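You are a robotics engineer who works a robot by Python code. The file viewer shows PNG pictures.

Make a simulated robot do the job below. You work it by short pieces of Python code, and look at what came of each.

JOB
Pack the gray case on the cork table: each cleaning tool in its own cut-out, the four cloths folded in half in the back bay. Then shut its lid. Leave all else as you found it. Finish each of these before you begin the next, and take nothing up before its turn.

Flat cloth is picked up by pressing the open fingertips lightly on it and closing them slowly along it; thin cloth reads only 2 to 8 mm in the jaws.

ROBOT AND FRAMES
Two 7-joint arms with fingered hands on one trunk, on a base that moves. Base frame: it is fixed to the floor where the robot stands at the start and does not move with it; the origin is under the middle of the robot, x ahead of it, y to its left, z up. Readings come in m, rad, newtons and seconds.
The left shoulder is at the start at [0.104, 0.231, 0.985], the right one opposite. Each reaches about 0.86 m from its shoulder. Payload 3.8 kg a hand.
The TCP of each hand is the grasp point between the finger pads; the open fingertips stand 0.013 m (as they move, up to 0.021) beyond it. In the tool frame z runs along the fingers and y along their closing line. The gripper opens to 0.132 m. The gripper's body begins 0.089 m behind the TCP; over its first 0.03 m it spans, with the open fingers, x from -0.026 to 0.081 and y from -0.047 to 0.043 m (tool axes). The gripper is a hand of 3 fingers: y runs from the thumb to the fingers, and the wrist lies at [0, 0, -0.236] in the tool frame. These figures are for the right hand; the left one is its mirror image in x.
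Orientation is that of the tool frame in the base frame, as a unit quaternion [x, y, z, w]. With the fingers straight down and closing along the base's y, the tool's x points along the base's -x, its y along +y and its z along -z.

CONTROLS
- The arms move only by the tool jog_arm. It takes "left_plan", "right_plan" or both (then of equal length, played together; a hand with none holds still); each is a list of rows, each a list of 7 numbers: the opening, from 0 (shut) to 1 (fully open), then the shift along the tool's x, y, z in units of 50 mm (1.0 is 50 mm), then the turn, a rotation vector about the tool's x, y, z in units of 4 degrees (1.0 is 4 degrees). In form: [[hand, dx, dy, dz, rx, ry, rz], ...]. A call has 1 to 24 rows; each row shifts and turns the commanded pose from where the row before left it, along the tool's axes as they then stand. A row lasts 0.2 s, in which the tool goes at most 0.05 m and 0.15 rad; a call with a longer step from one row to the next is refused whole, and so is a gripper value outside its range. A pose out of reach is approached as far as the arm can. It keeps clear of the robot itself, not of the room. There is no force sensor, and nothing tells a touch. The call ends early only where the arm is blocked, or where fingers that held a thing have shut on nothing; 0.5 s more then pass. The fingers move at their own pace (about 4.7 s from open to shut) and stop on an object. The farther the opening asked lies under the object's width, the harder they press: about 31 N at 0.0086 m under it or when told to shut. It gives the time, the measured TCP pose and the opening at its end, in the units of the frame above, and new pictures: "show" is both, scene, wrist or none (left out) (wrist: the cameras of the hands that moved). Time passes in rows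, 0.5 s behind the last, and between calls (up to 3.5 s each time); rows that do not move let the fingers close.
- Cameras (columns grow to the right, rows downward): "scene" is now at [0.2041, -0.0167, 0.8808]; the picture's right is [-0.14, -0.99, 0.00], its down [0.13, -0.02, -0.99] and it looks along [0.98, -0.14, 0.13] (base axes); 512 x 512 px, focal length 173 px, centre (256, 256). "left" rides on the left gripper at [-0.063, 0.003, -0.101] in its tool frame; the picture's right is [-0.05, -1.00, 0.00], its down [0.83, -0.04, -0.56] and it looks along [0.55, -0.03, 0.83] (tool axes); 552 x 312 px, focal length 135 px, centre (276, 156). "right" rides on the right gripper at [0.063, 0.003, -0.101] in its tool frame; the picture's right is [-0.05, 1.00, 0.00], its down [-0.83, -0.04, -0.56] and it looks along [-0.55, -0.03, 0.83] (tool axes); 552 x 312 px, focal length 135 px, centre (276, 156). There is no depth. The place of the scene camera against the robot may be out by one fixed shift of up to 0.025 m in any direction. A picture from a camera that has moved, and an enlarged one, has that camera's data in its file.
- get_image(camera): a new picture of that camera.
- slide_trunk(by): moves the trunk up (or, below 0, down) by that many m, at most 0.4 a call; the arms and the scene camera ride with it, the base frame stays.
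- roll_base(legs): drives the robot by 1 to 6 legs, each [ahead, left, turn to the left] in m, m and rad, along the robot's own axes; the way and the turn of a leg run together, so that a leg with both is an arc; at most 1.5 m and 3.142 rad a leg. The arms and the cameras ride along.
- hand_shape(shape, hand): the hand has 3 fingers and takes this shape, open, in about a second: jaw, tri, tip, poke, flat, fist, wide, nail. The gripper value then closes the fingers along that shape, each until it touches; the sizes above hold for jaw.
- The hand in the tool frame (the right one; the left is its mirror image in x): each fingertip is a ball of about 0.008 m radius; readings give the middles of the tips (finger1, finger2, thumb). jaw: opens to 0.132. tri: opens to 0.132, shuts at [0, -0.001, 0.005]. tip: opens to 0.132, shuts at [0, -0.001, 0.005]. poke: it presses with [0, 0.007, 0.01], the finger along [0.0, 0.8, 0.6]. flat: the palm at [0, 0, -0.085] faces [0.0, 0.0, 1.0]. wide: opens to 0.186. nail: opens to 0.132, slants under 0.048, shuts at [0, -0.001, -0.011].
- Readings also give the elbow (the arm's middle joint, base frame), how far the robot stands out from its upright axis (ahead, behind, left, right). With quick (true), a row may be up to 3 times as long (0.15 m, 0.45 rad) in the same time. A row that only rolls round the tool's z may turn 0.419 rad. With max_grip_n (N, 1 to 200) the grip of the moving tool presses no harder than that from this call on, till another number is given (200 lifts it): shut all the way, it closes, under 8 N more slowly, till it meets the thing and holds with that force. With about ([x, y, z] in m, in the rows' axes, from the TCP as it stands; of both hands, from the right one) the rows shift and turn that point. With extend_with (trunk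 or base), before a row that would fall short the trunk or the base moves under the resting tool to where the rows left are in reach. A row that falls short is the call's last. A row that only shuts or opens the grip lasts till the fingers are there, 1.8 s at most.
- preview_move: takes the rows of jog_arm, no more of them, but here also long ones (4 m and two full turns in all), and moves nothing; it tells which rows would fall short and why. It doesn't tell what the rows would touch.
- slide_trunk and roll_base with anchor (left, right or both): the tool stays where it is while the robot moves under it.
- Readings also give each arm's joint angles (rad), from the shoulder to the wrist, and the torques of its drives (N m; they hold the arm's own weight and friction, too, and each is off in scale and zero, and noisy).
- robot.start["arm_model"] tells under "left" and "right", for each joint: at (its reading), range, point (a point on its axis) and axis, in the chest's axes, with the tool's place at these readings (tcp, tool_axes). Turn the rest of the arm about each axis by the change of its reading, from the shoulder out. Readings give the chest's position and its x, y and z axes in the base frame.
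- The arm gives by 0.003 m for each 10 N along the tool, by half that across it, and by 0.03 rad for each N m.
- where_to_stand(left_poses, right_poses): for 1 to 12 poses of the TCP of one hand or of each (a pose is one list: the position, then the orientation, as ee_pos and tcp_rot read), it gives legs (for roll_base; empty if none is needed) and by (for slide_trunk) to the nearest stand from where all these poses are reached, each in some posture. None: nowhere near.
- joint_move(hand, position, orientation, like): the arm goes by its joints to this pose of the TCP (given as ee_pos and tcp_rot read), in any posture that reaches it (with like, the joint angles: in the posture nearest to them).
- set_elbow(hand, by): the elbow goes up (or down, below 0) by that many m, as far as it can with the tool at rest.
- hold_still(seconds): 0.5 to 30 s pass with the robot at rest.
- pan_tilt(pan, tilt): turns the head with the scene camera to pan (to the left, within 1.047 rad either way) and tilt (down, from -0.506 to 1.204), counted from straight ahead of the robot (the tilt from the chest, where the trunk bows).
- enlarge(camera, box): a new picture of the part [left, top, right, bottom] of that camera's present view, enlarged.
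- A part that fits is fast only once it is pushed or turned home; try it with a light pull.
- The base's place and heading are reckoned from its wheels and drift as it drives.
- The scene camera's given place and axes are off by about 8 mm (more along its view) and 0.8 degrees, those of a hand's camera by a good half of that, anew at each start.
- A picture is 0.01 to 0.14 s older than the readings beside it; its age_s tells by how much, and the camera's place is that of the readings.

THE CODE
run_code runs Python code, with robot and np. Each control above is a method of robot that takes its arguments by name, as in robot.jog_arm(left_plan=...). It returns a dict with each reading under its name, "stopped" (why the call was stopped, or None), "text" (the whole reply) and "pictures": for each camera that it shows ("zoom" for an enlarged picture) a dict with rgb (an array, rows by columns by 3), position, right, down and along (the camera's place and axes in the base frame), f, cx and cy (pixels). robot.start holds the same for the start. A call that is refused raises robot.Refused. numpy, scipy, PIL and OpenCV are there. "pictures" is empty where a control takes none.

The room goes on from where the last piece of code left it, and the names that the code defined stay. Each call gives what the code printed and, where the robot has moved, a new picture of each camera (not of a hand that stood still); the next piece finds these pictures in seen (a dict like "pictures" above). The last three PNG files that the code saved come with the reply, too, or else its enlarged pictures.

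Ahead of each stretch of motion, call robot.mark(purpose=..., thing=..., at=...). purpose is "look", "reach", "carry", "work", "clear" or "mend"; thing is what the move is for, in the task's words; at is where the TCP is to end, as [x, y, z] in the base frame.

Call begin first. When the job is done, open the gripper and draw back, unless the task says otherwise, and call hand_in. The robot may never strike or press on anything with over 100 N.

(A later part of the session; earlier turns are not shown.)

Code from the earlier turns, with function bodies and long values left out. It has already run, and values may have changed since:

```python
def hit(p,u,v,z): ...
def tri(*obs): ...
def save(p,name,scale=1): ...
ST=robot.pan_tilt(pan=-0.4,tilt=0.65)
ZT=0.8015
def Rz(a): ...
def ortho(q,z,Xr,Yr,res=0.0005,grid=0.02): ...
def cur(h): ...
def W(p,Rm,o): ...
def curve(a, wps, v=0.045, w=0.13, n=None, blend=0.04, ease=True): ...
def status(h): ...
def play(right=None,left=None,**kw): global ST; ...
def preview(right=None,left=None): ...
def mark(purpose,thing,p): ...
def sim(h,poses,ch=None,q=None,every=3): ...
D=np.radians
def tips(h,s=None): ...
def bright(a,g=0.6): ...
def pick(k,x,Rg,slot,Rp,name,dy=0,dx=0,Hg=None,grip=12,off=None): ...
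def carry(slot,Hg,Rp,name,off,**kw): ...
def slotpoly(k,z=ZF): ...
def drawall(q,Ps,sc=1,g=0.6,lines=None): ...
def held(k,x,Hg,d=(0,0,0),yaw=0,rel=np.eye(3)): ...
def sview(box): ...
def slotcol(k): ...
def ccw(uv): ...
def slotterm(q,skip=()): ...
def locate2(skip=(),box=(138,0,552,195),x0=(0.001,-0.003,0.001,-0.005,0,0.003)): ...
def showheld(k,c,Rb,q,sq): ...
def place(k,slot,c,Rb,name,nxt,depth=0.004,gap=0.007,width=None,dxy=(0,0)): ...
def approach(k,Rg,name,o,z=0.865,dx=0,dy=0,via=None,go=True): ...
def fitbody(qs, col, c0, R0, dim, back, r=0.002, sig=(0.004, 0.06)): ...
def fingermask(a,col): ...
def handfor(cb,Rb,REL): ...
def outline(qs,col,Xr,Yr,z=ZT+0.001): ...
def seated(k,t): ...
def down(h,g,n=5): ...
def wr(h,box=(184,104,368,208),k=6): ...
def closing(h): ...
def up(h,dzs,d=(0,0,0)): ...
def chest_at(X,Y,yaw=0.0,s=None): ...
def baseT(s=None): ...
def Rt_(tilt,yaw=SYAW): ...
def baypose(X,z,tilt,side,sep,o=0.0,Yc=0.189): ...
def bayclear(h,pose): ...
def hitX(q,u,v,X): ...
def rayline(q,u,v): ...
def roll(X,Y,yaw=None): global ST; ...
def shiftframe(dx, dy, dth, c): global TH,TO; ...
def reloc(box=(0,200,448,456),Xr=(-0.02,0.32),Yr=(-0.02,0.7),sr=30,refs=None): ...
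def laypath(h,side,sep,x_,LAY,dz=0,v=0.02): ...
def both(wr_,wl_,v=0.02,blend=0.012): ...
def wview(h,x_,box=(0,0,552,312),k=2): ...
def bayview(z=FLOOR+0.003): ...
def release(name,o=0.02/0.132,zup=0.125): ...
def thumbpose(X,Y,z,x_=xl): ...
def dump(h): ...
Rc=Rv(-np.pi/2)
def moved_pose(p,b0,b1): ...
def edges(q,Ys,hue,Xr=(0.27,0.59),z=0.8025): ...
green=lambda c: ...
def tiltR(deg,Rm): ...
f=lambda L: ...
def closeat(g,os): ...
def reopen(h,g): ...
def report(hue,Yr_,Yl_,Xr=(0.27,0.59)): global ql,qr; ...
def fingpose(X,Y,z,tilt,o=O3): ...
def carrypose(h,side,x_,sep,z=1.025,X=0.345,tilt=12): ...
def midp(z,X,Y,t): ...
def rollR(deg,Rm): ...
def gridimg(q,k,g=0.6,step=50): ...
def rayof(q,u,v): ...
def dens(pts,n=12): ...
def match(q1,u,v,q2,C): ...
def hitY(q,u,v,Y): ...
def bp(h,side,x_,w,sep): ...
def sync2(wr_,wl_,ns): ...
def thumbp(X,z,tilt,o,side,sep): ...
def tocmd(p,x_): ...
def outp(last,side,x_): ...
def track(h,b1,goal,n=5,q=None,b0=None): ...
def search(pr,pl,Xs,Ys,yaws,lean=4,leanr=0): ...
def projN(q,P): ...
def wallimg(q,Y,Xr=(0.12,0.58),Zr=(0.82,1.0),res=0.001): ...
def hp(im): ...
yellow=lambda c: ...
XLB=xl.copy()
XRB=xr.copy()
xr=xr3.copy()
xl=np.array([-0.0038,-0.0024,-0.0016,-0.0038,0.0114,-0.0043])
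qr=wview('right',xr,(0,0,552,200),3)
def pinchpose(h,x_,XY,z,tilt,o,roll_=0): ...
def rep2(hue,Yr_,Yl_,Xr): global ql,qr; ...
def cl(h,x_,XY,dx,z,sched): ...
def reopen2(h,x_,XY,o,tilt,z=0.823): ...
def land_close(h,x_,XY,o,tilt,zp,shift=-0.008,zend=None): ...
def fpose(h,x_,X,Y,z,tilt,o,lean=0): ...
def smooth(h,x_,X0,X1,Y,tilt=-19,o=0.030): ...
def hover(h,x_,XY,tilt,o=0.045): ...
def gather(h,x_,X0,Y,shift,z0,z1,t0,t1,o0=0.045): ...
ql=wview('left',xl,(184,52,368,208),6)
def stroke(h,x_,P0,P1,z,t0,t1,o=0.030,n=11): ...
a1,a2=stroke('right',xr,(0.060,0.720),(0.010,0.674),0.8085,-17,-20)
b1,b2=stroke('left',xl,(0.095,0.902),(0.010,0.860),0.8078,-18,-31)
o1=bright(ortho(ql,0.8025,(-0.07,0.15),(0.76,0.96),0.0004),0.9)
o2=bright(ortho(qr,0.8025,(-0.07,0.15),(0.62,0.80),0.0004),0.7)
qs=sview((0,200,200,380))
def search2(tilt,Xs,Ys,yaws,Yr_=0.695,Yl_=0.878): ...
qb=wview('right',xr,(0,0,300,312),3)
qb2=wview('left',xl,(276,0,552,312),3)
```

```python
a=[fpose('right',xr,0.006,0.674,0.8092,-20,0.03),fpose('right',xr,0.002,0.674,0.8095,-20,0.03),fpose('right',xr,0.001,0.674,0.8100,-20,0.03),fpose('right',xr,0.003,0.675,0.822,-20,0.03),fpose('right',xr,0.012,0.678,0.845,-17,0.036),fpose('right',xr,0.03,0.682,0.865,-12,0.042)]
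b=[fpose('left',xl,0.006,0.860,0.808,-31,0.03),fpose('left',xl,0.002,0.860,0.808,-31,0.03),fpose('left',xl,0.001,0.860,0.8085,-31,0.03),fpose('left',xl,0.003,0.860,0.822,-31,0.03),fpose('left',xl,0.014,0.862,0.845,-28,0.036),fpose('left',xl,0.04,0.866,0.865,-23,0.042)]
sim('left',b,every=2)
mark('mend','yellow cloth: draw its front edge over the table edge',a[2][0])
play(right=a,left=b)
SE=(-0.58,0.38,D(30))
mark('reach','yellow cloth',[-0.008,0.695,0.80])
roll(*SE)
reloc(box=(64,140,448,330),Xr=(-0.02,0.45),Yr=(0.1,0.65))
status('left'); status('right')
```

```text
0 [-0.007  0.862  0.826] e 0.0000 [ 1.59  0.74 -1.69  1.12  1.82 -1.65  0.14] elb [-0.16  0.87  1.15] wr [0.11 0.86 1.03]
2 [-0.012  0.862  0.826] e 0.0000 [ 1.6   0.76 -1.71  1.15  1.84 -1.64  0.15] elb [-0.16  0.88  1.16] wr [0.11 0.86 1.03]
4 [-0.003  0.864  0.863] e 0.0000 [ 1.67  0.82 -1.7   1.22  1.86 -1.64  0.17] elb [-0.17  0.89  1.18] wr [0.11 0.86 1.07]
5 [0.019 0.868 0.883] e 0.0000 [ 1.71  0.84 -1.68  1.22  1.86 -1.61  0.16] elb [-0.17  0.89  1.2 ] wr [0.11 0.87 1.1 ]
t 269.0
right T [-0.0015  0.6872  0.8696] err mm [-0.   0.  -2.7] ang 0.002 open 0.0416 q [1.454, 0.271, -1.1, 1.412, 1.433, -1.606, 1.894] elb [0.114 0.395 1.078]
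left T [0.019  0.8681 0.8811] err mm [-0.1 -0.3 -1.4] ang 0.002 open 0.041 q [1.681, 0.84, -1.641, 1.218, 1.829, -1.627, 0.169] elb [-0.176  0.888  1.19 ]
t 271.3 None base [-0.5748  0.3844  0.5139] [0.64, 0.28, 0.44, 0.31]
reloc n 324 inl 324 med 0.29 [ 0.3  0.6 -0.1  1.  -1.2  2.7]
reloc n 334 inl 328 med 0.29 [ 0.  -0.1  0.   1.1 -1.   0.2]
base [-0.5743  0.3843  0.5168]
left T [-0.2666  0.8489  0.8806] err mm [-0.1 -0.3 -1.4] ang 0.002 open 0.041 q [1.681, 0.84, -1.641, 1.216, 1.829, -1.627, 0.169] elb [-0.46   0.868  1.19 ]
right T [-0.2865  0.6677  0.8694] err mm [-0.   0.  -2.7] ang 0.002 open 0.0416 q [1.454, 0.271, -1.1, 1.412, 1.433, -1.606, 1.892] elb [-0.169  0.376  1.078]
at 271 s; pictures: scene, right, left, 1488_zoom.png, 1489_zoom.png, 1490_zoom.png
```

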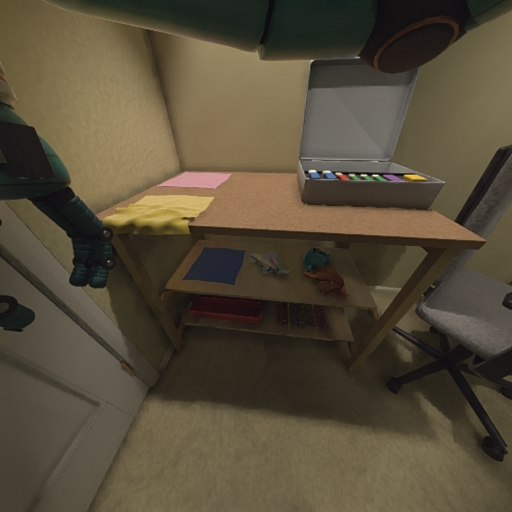

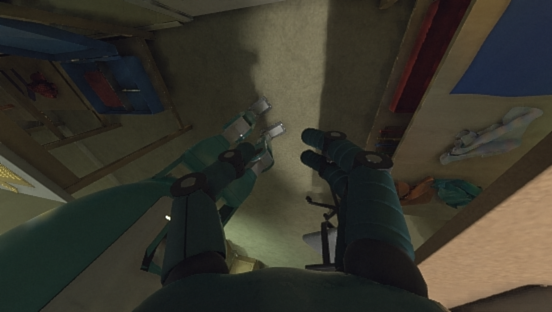

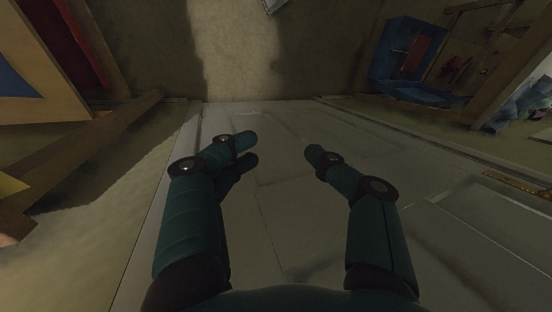

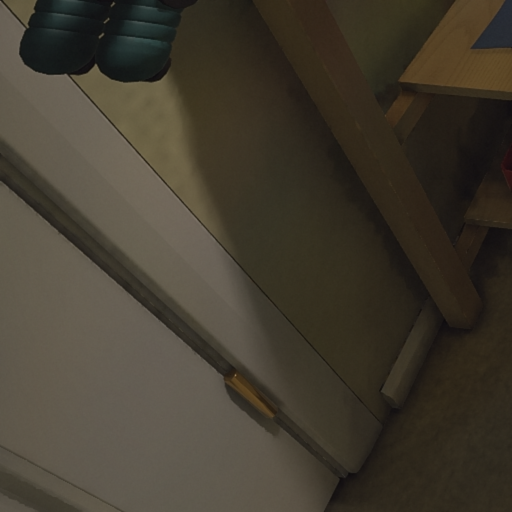

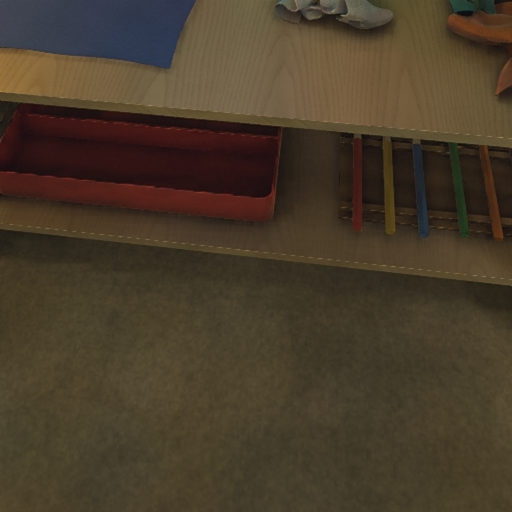

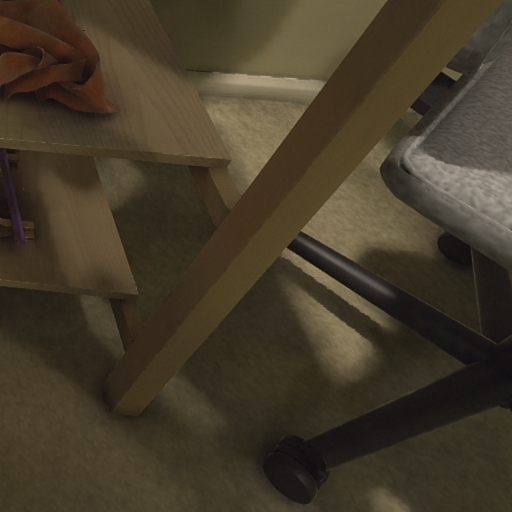

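```python
import inspect
q=sview((90,170,230,260)); print(q['rgb'].shape, q['position'])
save(bright(q['rgb'],0.8),'a.png',1.6)
ql=wview('left',xl); qr=wview('right',xr)
save(np.vstack([ql['rgb'],qr['rgb']]),'b.png')
s=robot.get_image(camera='scene'); save(s['pictures']['scene'],'c.png',2)
status('left');status('right');print(baseT(),xr,xl,XRB,XLB)
```

```text
(540, 840, 3) [-0.3717  0.4548  1.0032]
left T [-0.2666  0.8489  0.8806] err mm [-0.1 -0.3 -1.4] ang 0.002 open 0.041 q [1.681, 0.84, -1.641, 1.216, 1.829, -1.627, 0.169] elb [-0.46   0.868  1.19 ]
right T [-0.2865  0.6677  0.8694] err mm [-0.   0.  -2.7] ang 0.002 open 0.0416 q [1.454, 0.271, -1.1, 1.412, 1.433, -1.606, 1.892] elb [-0.169  0.376  1.078]
(np.float64(-0.5742655632963374), np.float64(0.3843434430399868), np.float64(0.5168173566238635)) [ 0.0041 -0.0052  0.0036 -0.0002 -0.0164  0.0024] [-0.0038 -0.0024 -0.0016 -0.0038  0.0114 -0.0043] [ 0.0022 -0.0037  0.0036 -0.0026 -0.0116  0.0017] [-0.0024  0.0027 -0.0019 -0.0059  0.0148 -0.0044]
at 271 s; pictures: a.png, b.png, c.png
```

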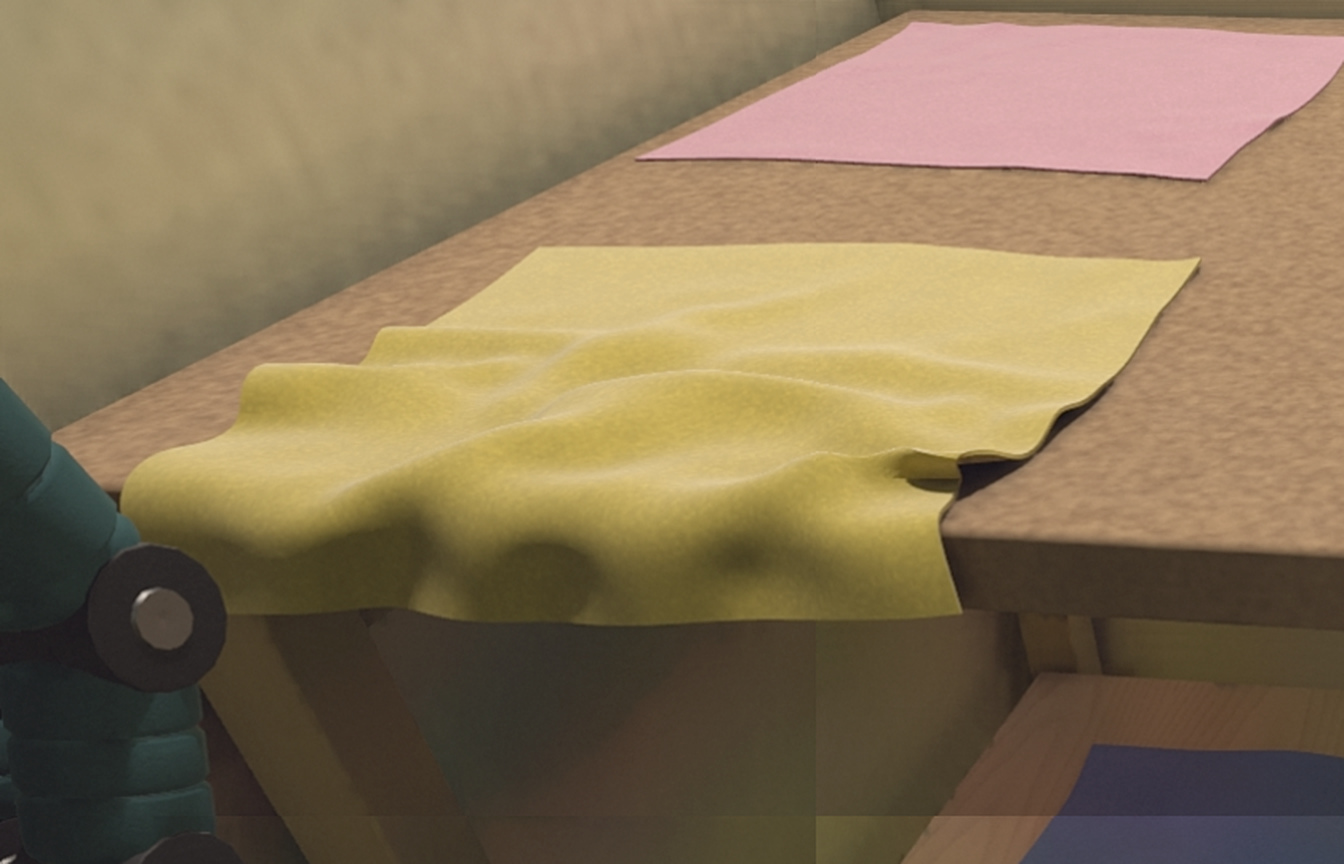

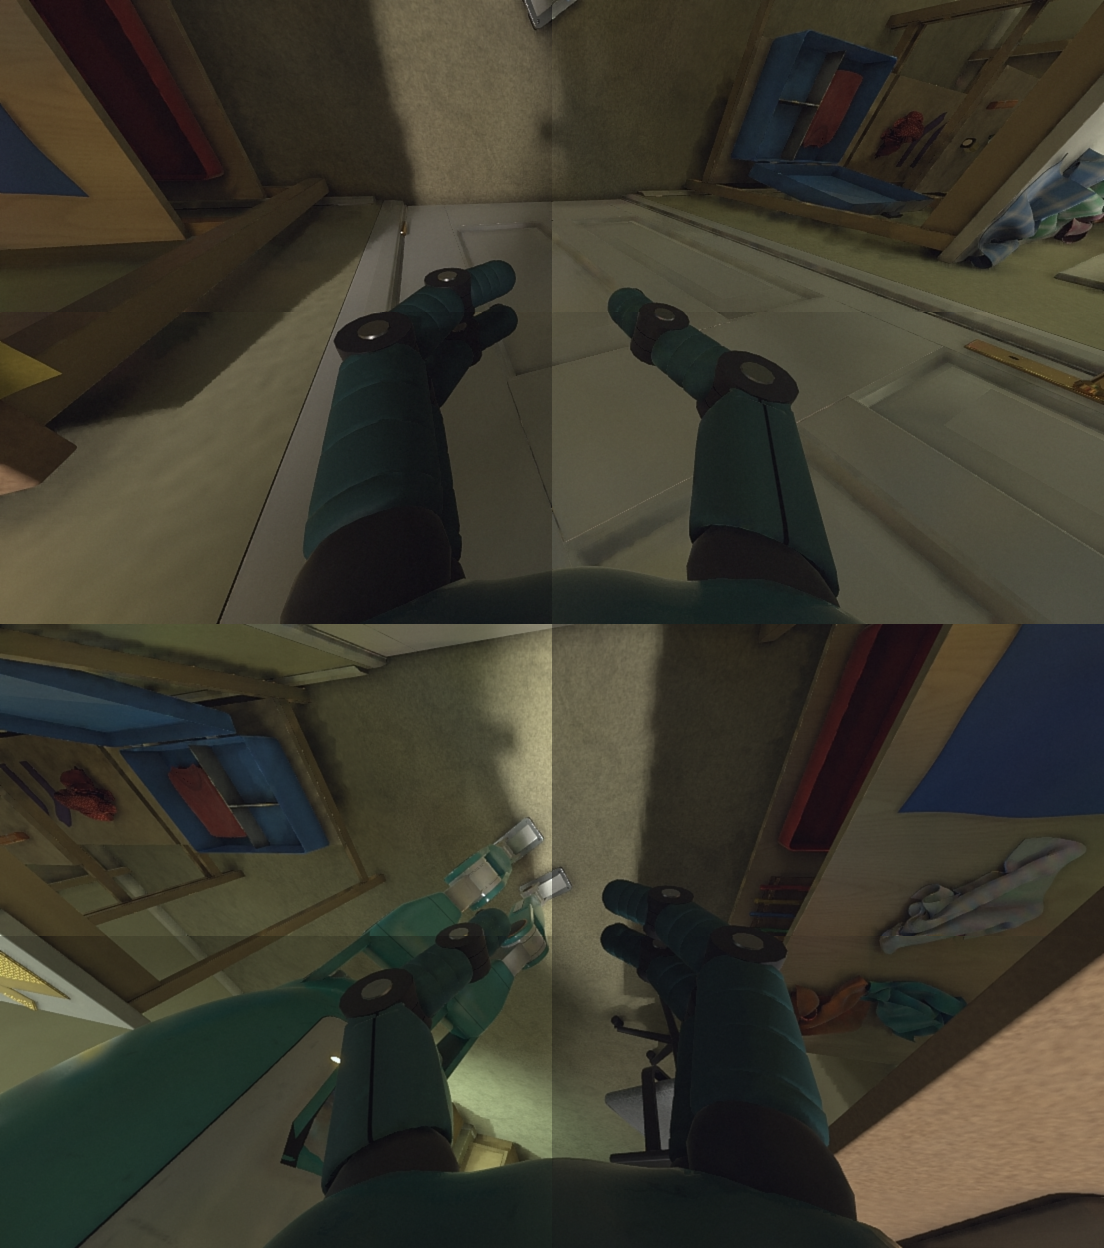

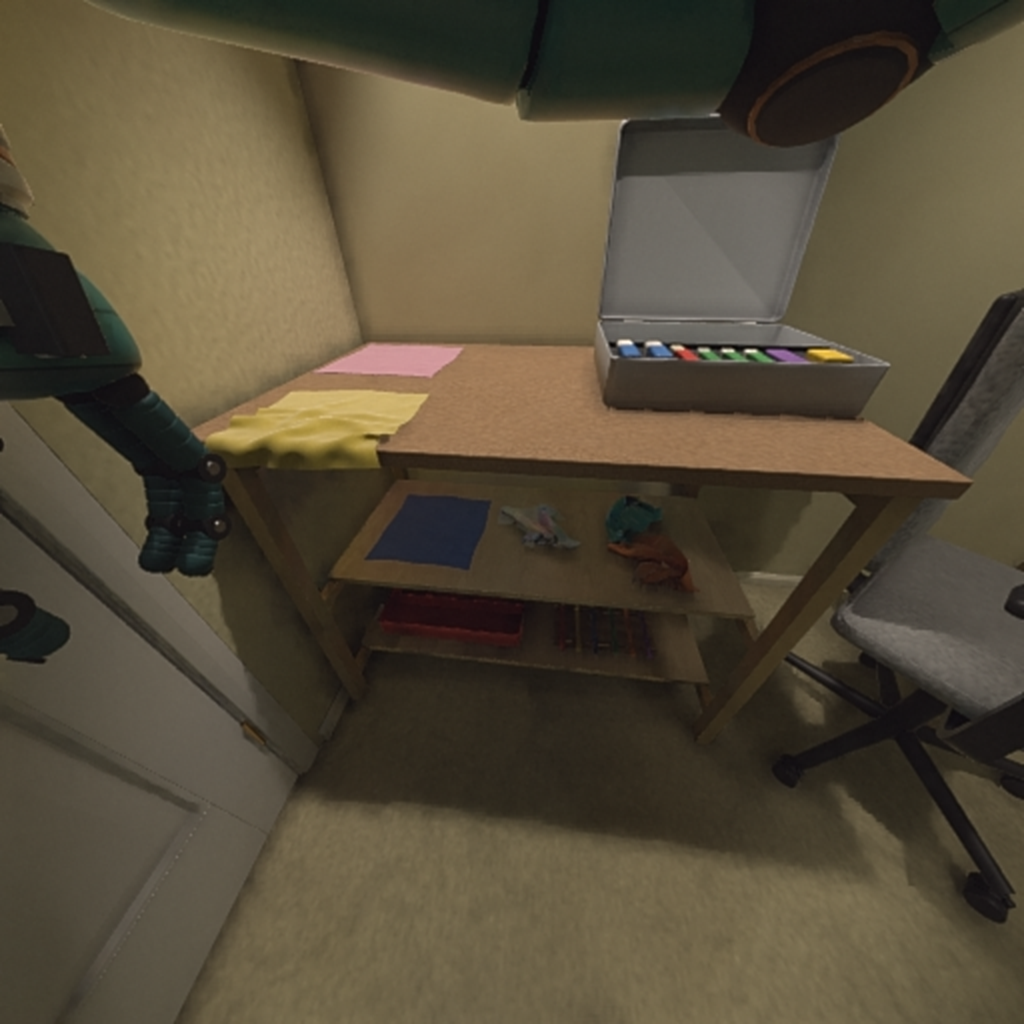

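```python
k=1.6
for nm,(u,v) in dict(rc=(962,611),tab_top=(942,537),tab_top2=(1340,555),tab_bot=(1340,630),mid=(620,625),l=(400,608),l2=(230,613),lt=(120,500),tl=(52,432)).items():
    print(nm,[hitX(q,u/k,v/k,X).round(4) for X in (0,-0.012,-0.025)])
for nm,(u,v) in dict(bl=(538,247),br=(1200,259),e1=(1110,382),e2=(1030,456),e3=(958,463),e4=(425,325)).items(): print(nm,hit(q,u/k,v/k,ZT+0.002).round(4))
print([hitX(ql,62,378,X).round(4) for X in (0,-0.012,-0.025)])
print(Rc)
```

```text
rc [array([0.    , 0.671 , 0.7743]), array([-0.012 ,  0.6641,  0.7817]), array([-0.025 ,  0.6565,  0.7897])]
tab_top [array([0.    , 0.6711, 0.7966]), array([-0.012 ,  0.6641,  0.8033]), array([-0.025 ,  0.6566,  0.8105])]
tab_top2 [array([0.    , 0.5642, 0.7977]), array([-0.012 ,  0.5607,  0.8043]), array([-0.025 ,  0.5568,  0.8115])]
tab_bot [array([0.    , 0.5664, 0.7753]), array([-0.012 ,  0.5628,  0.7827]), array([-0.025 ,  0.5589,  0.7906])]
mid [array([0.    , 0.774 , 0.7631]), array([-0.012 ,  0.7637,  0.7708]), array([-0.025 ,  0.7525,  0.7792])]
l [array([0.    , 0.8401, 0.7643]), array([-0.012 ,  0.8277,  0.772 ]), array([-0.025 ,  0.8142,  0.7804])]
l2 [array([0.    , 0.8956, 0.759 ]), array([-0.012 ,  0.8814,  0.7669]), array([-0.025 ,  0.866 ,  0.7755])]
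lt [array([0.    , 0.9098, 0.7941]), array([-0.012 ,  0.8951,  0.8008]), array([-0.025 ,  0.8792,  0.8081])]
tl [array([0.    , 0.9183, 0.8138]), array([-0.012 ,  0.9033,  0.8199]), array([-0.025 ,  0.8871,  0.8265])]
bl [0.1833 0.9023 0.8035]
br [0.1968 0.6614 0.8035]
e1 [0.0879 0.6555 0.8035]
e2 [0.0358 0.6598 0.8035]
e3 [0.0293 0.6778 0.8035]
e4 [0.1084 0.8923 0.8035]
[array([0.    , 0.9201, 0.7522]), array([-0.012 ,  0.9126,  0.7638]), array([-0.025 ,  0.9045,  0.7763])]
[[-0.  1.  0.]
 [ 1.  0.  0.]
 [ 0.  0. -1.]]
at 271 s; pictures: none, as the robot has not moved
```

```python
def tpose(h,x_,X,Y,z,tilt,o,lean=0):
    Rm=rollR(lean,tiltR(tilt,Rc)); c=Rm@np.array([0,-0.009-o/2,0.004])
    return tocmd(W(np.array([X,Y,z])-c,Rm,o/0.132),x_)
YR,YL=0.692,0.879
ar=tpose('right',xr,-0.065,YR,0.762,52,0.05); al=tpose('left',xl,-0.065,YL,0.762,52,0.05)
print(ar[0],al[0])
pr=curve(cur('right'),[ar],v=0.045,w=0.12);pl=curve(cur('left'),[al],n=len(pr),v=0.045,w=0.12);print(len(pr))
sim('right',pr);sim('left',pl)
print(preview(right=pr,left=pl))
```

```text
[-0.0514  0.6972  0.7876] [-0.0434  0.8814  0.7929]
11
0 [-0.275  0.669  0.868] e 0.0000 [ 1.49  0.28 -1.15  1.41  1.42 -1.59  1.9 ] elb [-0.17  0.38  1.09] wr [-0.23  0.67  1.1 ]
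3 [-0.204  0.678  0.843] e 0.0000 [ 1.59  0.28 -1.35  1.35  1.24 -1.51  1.94] elb [-0.17  0.39  1.11] wr [-0.24  0.68  1.08]
6 [-0.134  0.687  0.817] e 0.0000 [ 1.63  0.21 -1.55  1.24  1.01 -1.46  2.  ] elb [-0.18  0.41  1.12] wr [-0.25  0.69  1.02]
9 [-0.063  0.696  0.792] e 0.0000 [ 1.58  0.07 -1.72  0.97  0.74 -1.4   2.05] elb [-0.21  0.43  1.09] wr [-0.24  0.7   0.95]
10 [-0.051  0.697  0.788] e 0.0000 [ 1.56  0.04 -1.74  0.9   0.69 -1.38  2.05] elb [-0.22  0.43  1.08] wr [-0.24  0.7   0.94]
0 [-0.255  0.851  0.878] e 0.0000 [ 1.68  0.85 -1.63  1.23  1.81 -1.57  0.17] elb [-0.46  0.87  1.19] wr [-0.18  0.85  1.1 ]
3 [-0.188  0.86   0.851] e 0.0000 [ 1.6   0.92 -1.56  1.33  1.66 -1.19  0.21] elb [-0.49  0.89  1.18] wr [-0.2   0.86  1.09]
6 [-0.122  0.87   0.824] e 0.0000 [ 1.46  0.94 -1.5   1.34  1.44 -0.76  0.28] elb [-0.51  0.89  1.14] wr [-0.23  0.87  1.04]
9 [-0.055  0.88   0.797] e 0.0000 [ 1.29  0.82 -1.42  1.16  1.16 -0.3   0.37] elb [-0.5   0.88  1.08] wr [-0.23  0.88  0.95]
10 [-0.043  0.881  0.793] e 0.0000 [ 1.26  0.79 -1.4   1.1   1.12 -0.22  0.37] elb [-0.5   0.87  1.07] wr [-0.23  0.88  0.94]
every row is in reach
left fingertips at the last pose, as now bent (base frame): [[0.489, 0.388, 0.813], [0.486, 0.412, 0.812], [0.451, 0.395, 0.767]]
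right fingertips at the last pose, as now bent (base frame): [[0.5, 0.228, 0.805], [0.504, 0.204, 0.804], [0.464, 0.212, 0.759]]
{'stopped': None, 'text': 'every row is in reach\nleft fingertips at the last pose, as now bent (base frame): [[0.489, 0.388, 0.813], [0.486, 0.412, 0.812], [0.451, 0.395, 0.767]]\nright fingertips at the last pose, as now bent (base frame): [[0.5, 0.228, 0.805], [0.504, 0.204, 0.804], [0.464, 0.212, 0.759]]', 'every row is in reach': '', 'left fingertips at the last pose, as now bent (base frame)': [[0.489, 0.388, 0.813], [0.486, 0.412, 0.812], [0.451, 0.395, 0.767]], 'right fingertips at the last pose, as now bent (base frame)': [[0.5, 0.228, 0.805], [0.504, 0.204, 0.804], [0.464, 0.212, 0.759]], 'pictures': {}}
at 271 s; pictures: scene
```

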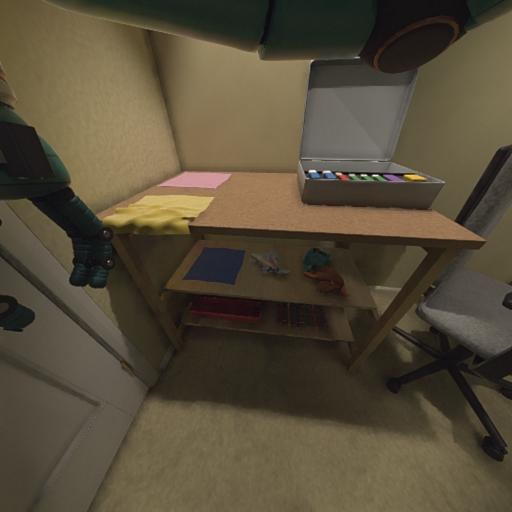

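```python
ar=tpose('right',xr,-0.075,YR,0.762,55,0.062); al=tpose('left',xl,-0.075,YL,0.762,55,0.062)
pr=curve(cur('right'),[ar],v=0.04,w=0.12);pl=curve(cur('left'),[al],n=len(pr),v=0.04,w=0.12)
mark('reach','yellow cloth',[-0.01,0.785,0.8])
play(right=pr,left=pl)
ql=wview('left',xl,k=3); qr=wview('right',xr,k=3)
save(bright(ql['rgb'],0.7),'a.png');save(bright(qr['rgb'],0.7),'b.png')
q2=sview((90,170,230,260));save(bright(q2['rgb'],0.8),'c.png',1.6)
```

```text
t 274.6
right T [-0.0592  0.6974  0.7899] err mm [ 0.3  0.3 -3.5] ang 0.003 open 0.0614 q [1.513, 0.026, -1.684, 0.911, 0.572, -1.45, 2.061] elb [-0.227  0.432  1.064]
left T [-0.0514  0.8812  0.7981] err mm [ 0.1 -0.2 -0.6] ang 0.004 open 0.0614 q [1.197, 0.819, -1.339, 1.168, 0.899, -0.195, 0.539] elb [-0.515  0.878  1.061]
at 275 s; pictures: scene, right, left, a.png, b.png, c.png
```

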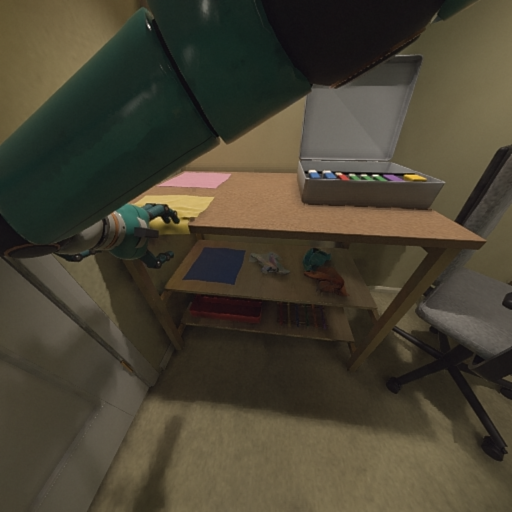

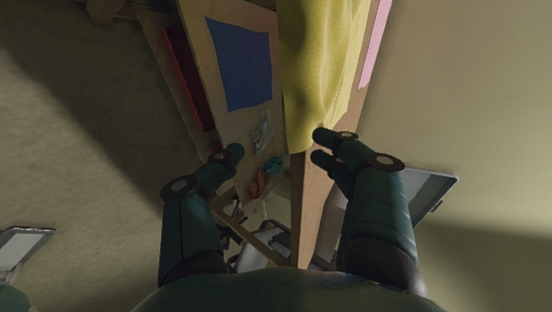

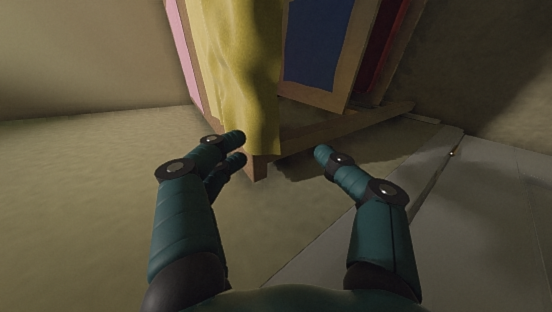

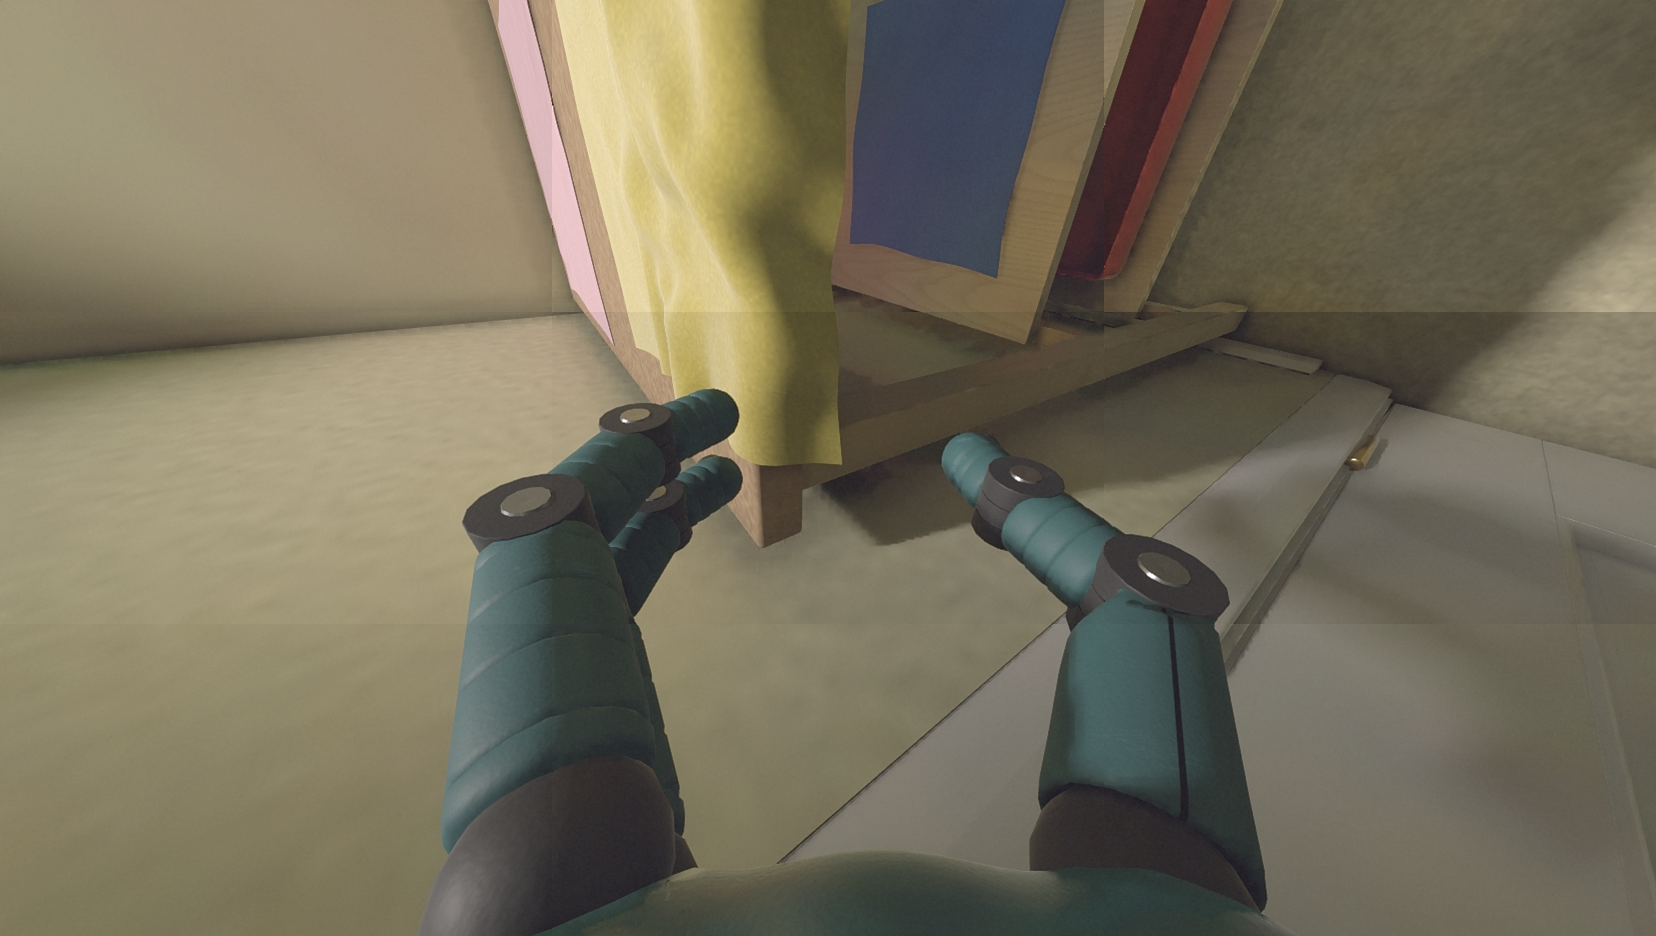

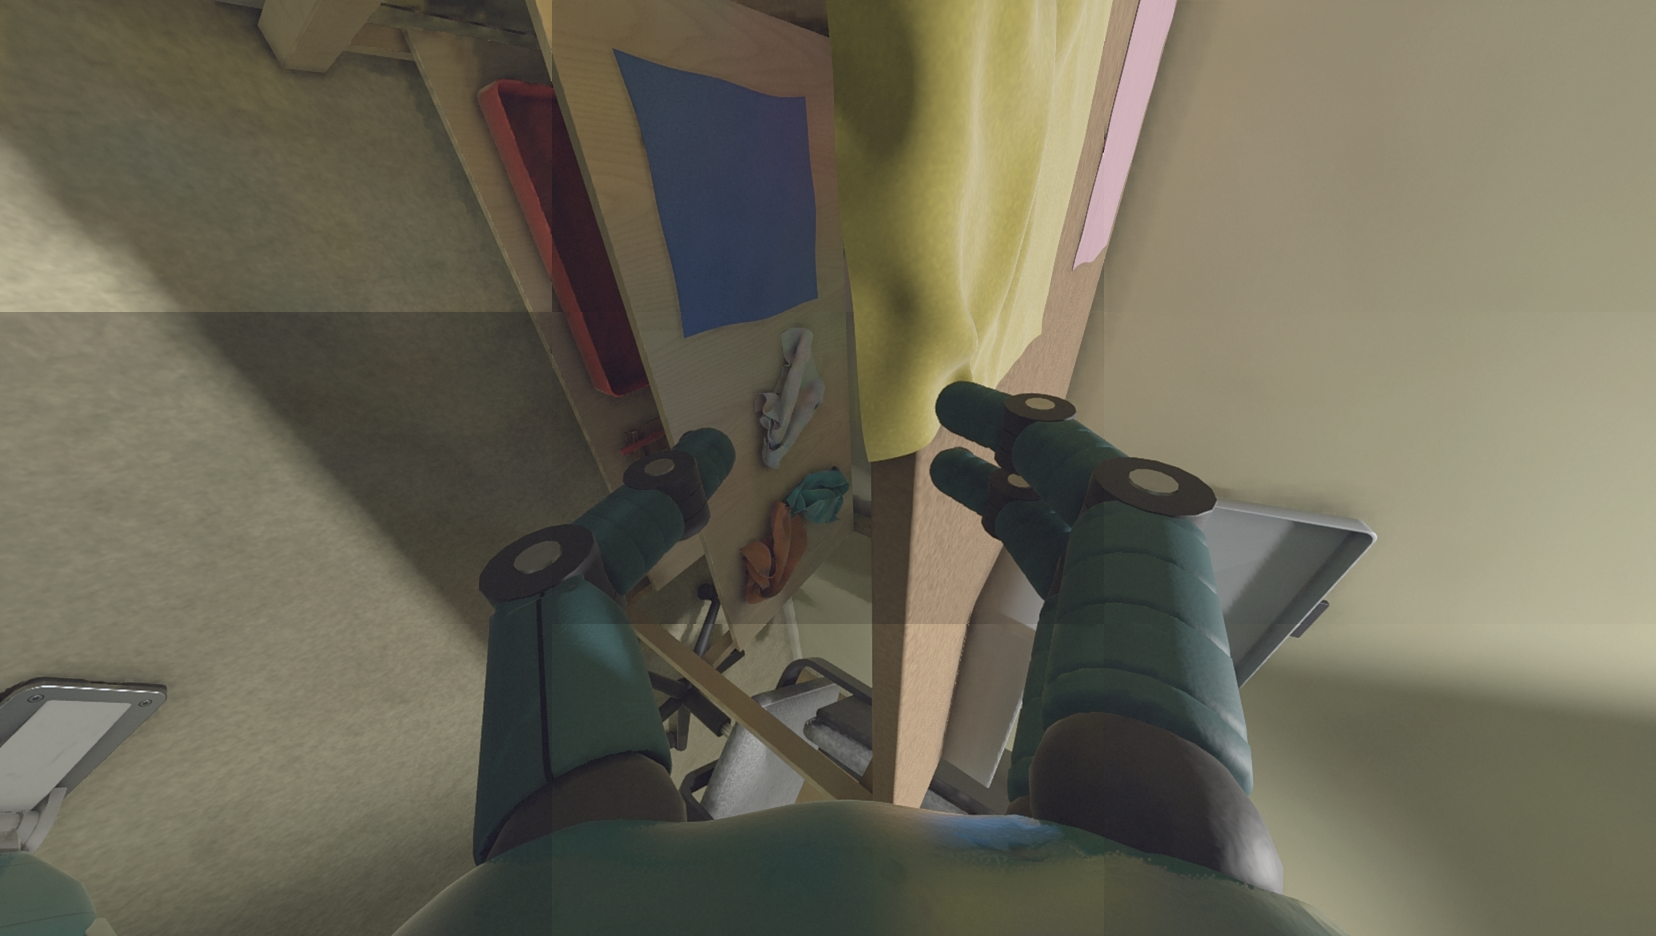

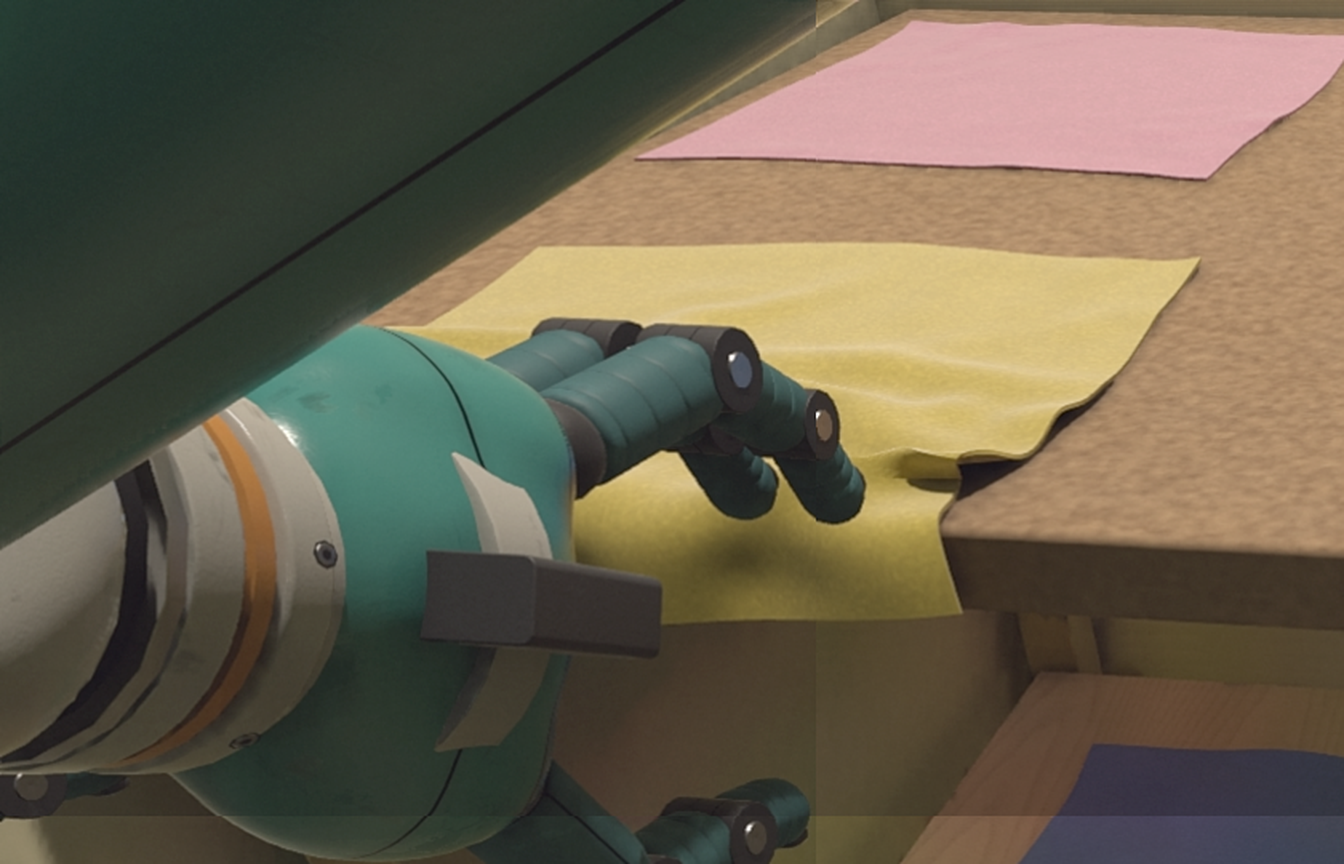

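```python
print('rc',tri((q2,962/1.6,611/1.6),(qr,868,461)))
for X in (0,-0.012,-0.02,-0.025): print('lc',X,hitX(ql,842,464,X).round(4))
for X in (0.0,-0.005,-0.01):
    print(X,'R top',hitX(qr,914,470,X).round(4),hitX(qr,894,800,X).round(4),'bot',hitX(qr,871,470,X).round(4),hitX(qr,872,790,X).round(4))
    print(X,'L top',hitX(ql,762,547,X).round(4),hitX(ql,758,475,X).round(4),'bot',hitX(ql,802,533,X).round(4),hitX(ql,802,490,X).round(4))
    print(X,'S top',hitX(q2,1340/1.6,555/1.6,X).round(4),'bot',hitX(q2,1340/1.6,630/1.6,X).round(4))
for X in (-0.01,-0.02,-0.03):
    print('edge R',X,[hitX(qr,u,v,X).round(3) for u,v in ((868,461),(858,380),(848,280),(837,160),(829,10))])
    print('edge L',X,[hitX(ql,u,v,X).round(3) for u,v in ((842,464),(836,380),(832,290),(843,160),(851,10))])
    print('edge S',X,[hitX(q,u/1.6,v/1.6,X).round(3) for u,v in ((962,611),(880,618),(780,621),(620,625),(470,619),(400,608),(300,611),(230,613))])
print(tips('right'),tips('left'))
print('fingertip scene',tri((q2,835/1.6,495/1.6),(qr,958,475)),tri((q2,748/1.6,490/1.6),(qr,965,410)),tri((q2,780/1.6,808/1.6),(qr,706,457)))
```

```text
rc (array([-0.0146,  0.6626,  0.7823]), [0.0009629207448938204, 0.0009629207448936858])
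lc 0 [0.     0.9254 0.7523]
lc -0.012 [-0.012   0.9152  0.762 ]
lc -0.02 [-0.02    0.9085  0.7685]
lc -0.025 [-0.025   0.9043  0.7726]
0.0 R top [0.    0.654 0.796] [0.     0.2656 0.7968] bot [0.     0.6465 0.774 ] [0.     0.2469 0.772 ]
0.0 L top [0.     0.9593 0.7986] [0.     0.9157 0.7987] bot [0.     0.9613 0.7753] [0.     0.9327 0.7759]
0.0 S top [0.     0.564  0.7978] bot [0.     0.5662 0.7755]
-0.005 R top [-0.005   0.6577  0.7981] [-0.005   0.2832  0.7989] bot [-0.005   0.6505  0.7769] [-0.005   0.2652  0.775 ]
-0.005 L top [-0.005   0.9538  0.8009] [-0.005   0.9118  0.801 ] bot [-0.005   0.9558  0.7785] [-0.005   0.9282  0.779 ]
-0.005 S top [-0.005   0.5625  0.8006] bot [-0.005   0.5647  0.7785]
-0.01 R top [-0.01    0.6614  0.8003] [-0.01    0.3009  0.8011] bot [-0.01    0.6544  0.7799] [-0.01    0.2836  0.7781]
-0.01 L top [-0.01    0.9483  0.8032] [-0.01    0.9079  0.8033] bot [-0.01    0.9502  0.7817] [-0.01    0.9237  0.7822]
-0.01 S top [-0.01    0.5611  0.8034] bot [-0.01    0.5632  0.7816]
edge R -0.01 [array([-0.01 ,  0.659,  0.778]), array([-0.01 ,  0.696,  0.774]), array([-0.01 ,  0.732,  0.771]), array([-0.01 ,  0.766,  0.769]), array([-0.01 ,  0.798,  0.768])]
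edge L -0.01 [array([-0.01 ,  0.917,  0.76 ]), array([-0.01 ,  0.874,  0.767]), array([-0.01 ,  0.84 ,  0.772]), array([-0.01 ,  0.804,  0.77 ]), array([-0.01 ,  0.773,  0.77 ])]
edge S -0.01 [array([-0.01 ,  0.665,  0.78 ]), array([-0.01 ,  0.689,  0.777]), array([-0.01 ,  0.718,  0.774]), array([-0.01 ,  0.765,  0.77 ]), array([-0.01 ,  0.81 ,  0.769]), array([-0.01 ,  0.83 ,  0.771]), array([-0.01 ,  0.861,  0.768]), array([-0.01 ,  0.884,  0.766])]
edge R -0.02 [array([-0.02 ,  0.666,  0.784]), array([-0.02 ,  0.7  ,  0.781]), array([-0.02 ,  0.734,  0.778]), array([-0.02 ,  0.765,  0.776]), array([-0.02 ,  0.795,  0.775])]
edge L -0.02 [array([-0.02 ,  0.908,  0.769]), array([-0.02 ,  0.869,  0.775]), array([-0.02 ,  0.838,  0.779]), array([-0.02 ,  0.805,  0.777]), array([-0.02 ,  0.777,  0.778])]
edge S -0.02 [array([-0.02 ,  0.659,  0.787]), array([-0.02 ,  0.682,  0.783]), array([-0.02 ,  0.711,  0.78 ]), array([-0.02 ,  0.757,  0.776]), array([-0.02 ,  0.8  ,  0.775]), array([-0.02 ,  0.819,  0.777]), array([-0.02 ,  0.85 ,  0.774]), array([-0.02 ,  0.872,  0.772])]
edge R -0.03 [array([-0.03 ,  0.674,  0.791]), array([-0.03 ,  0.705,  0.787]), array([-0.03 ,  0.736,  0.784]), array([-0.03 ,  0.764,  0.782]), array([-0.03 ,  0.791,  0.782])]
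edge L -0.03 [array([-0.03 ,  0.9  ,  0.777]), array([-0.03 ,  0.864,  0.782]), array([-0.03 ,  0.836,  0.786]), array([-0.03 ,  0.806,  0.785]), array([-0.03 ,  0.78 ,  0.785])]
edge S -0.03 [array([-0.03 ,  0.654,  0.793]), array([-0.03 ,  0.676,  0.789]), array([-0.03 ,  0.703,  0.787]), array([-0.03 ,  0.748,  0.782]), array([-0.03 ,  0.79 ,  0.781]), array([-0.03 ,  0.809,  0.784]), array([-0.03 ,  0.839,  0.781]), array([-0.03 ,  0.86 ,  0.779])]
[[-0.0328  0.7091  0.8183]
 [-0.0317  0.6855  0.8182]
 [-0.0796  0.6976  0.7548]] [[-0.0253  0.8692  0.8276]
 [-0.0242  0.8933  0.827 ]
 [-0.0708  0.8814  0.7635]]
fingertip scene (array([-0.0289,  0.6783,  0.8233]), [0.0006181945431045919, 0.0006181945431044659]) (array([-0.0279,  0.7011,  0.8227]), [0.00042032304968993235, 0.000420323049689732]) (array([-0.0737,  0.6898,  0.7588]), [0.00198601754378036, 0.00198601754378035])
at 275 s; pictures: none, as the robot has not moved
```

```python
def ep(h,x_,Y,X,z,t,o): return tpose(h,x_,X,Y,z,t,o)
def edgeplan(spec):
    wr_=[ep('right',xr,YR,*s[:4]) for s in spec]; wl_=[ep('left',xl,YL,*s[:4]) for s in spec]
    # the right arm sags by 3 mm here
    wr_=[W(p[0]+np.array([0,0,SAG[0]]),p[1],p[2]) for p in wr_]; wl_=[W(p[0]+np.array([0,0,SAG[1]]),p[1],p[2]) for p in wl_]
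    return sync2(wr_,wl_,[s[4] for s in spec])
SAG=[0.0025,0.0]
spec=[(-0.06,0.758,55,0.068,1),(-0.04,0.756,55,0.072,1),(-0.018,0.755,54,0.072,1),(-0.003,0.755,52,0.072,1),(0.0,0.756,50,0.066,1),(0.001,0.758,48,0.060,1),(0.002,0.761,46,0.054,1),(0.002,0.764,44,0.049,1),(0.002,0.765,42,0.048,1)]
pr,pl=edgeplan(spec)
for s,p in zip(spec,pl): print(s,(p[0]+xl[:3]+p[1]@np.array([0,0.008+s[3]/2,0.005])).round(4))
sim('right',pr,every=4);sim('left',pl,every=4)
mark('reach','yellow cloth',[0.025,0.785,0.787])
play(right=pr,left=pl)
print(tips('right')+xr[:3],tips('left')+xl[:3])
ql=wview('left',xl,(138,40,414,250),4); qr=wview('right',xr,(138,40,414,250),4)
save(bright(np.hstack([ql['rgb'],qr['rgb']]),0.7),'a.png',0.85)
q2=sview((110,180,230,260));save(bright(q2['rgb'],0.8),'c.png',1.6)
```

```text
(-0.06, 0.758, 55, 0.068, 1) [-0.0108  0.879   0.8274]
(-0.04, 0.756, 55, 0.072, 1) [0.0115 0.879  0.8287]
(-0.018, 0.755, 54, 0.072, 1) [0.0347 0.879  0.8268]
(-0.003, 0.755, 52, 0.072, 1) [0.0522 0.879  0.8249]
(0.0, 0.756, 50, 0.066, 1) [0.0538 0.879  0.8193]
(0.001, 0.758, 48, 0.06, 1) [0.053  0.879  0.8149]
(0.002, 0.761, 46, 0.054, 1) [0.0518 0.879  0.8117]
(0.002, 0.764, 44, 0.049, 1) [0.05   0.879  0.8094]
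(0.002, 0.765, 42, 0.048, 1) [0.0508 0.879  0.8081]
0 [-0.043  0.697  0.794] e 0.0000 [ 1.51  0.04 -1.67  0.88  0.56 -1.42  2.03] elb [-0.22  0.43  1.07] wr [-0.23  0.7   0.93]
4 [0.02  0.697 0.79 ] e 0.0000 [ 1.5   0.02 -1.57  0.6   0.61 -1.2   1.8 ] elb [-0.23  0.43  1.06] wr [-0.16  0.7   0.94]
8 [0.02  0.697 0.789] e 0.0000 [ 1.51  0.04 -1.46  0.57  0.72 -1.18  1.65] elb [-0.22  0.43  1.07] wr [-0.14  0.7   0.97]
0 [-0.035  0.881  0.797] e 0.0000 [ 1.27  0.77 -1.44  1.08  1.01 -0.14  0.5 ] elb [-0.49  0.87  1.07] wr [-0.23  0.88  0.93]
4 [0.028 0.881 0.792] e 0.0001 [ 1.56  0.36 -2.4   0.45  0.66  0.3   1.74] elb [-0.39  0.77  1.09] wr [-0.16  0.88  0.94]
8 [0.028 0.881 0.792] e 0.0053 [ 1.48  0.26 -2.16  0.11 -0.16  0.55  2.33] elb [-0.39  0.76  1.08] wr [-0.14  0.88  0.97]
t 276.9
right T [0.0194 0.6971 0.7846] err mm [-0.3 -0.  -4.3] ang 0.012 open 0.0474 q [1.517, 0.042, -1.511, 0.565, 0.742, -1.164, 1.681] elb [-0.222  0.431  1.069]
left T [0.0274 0.8802 0.7913] err mm [-0.3 -1.2 -0.4] ang 0.050 open 0.0464 q [1.504, 0.262, -2.562, 0.169, 0.414, 0.489, 2.161] elb [-0.39  0.75  1.06]
[[0.0506 0.7039 0.805 ]
 [0.05   0.6797 0.805 ]
 [0.0024 0.6921 0.7637]] [[0.0495 0.8662 0.8082]
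 [0.0496 0.8903 0.8094]
 [0.0047 0.8775 0.7663]]
at 277 s; pictures: scene, right, left, a.png, c.png
```

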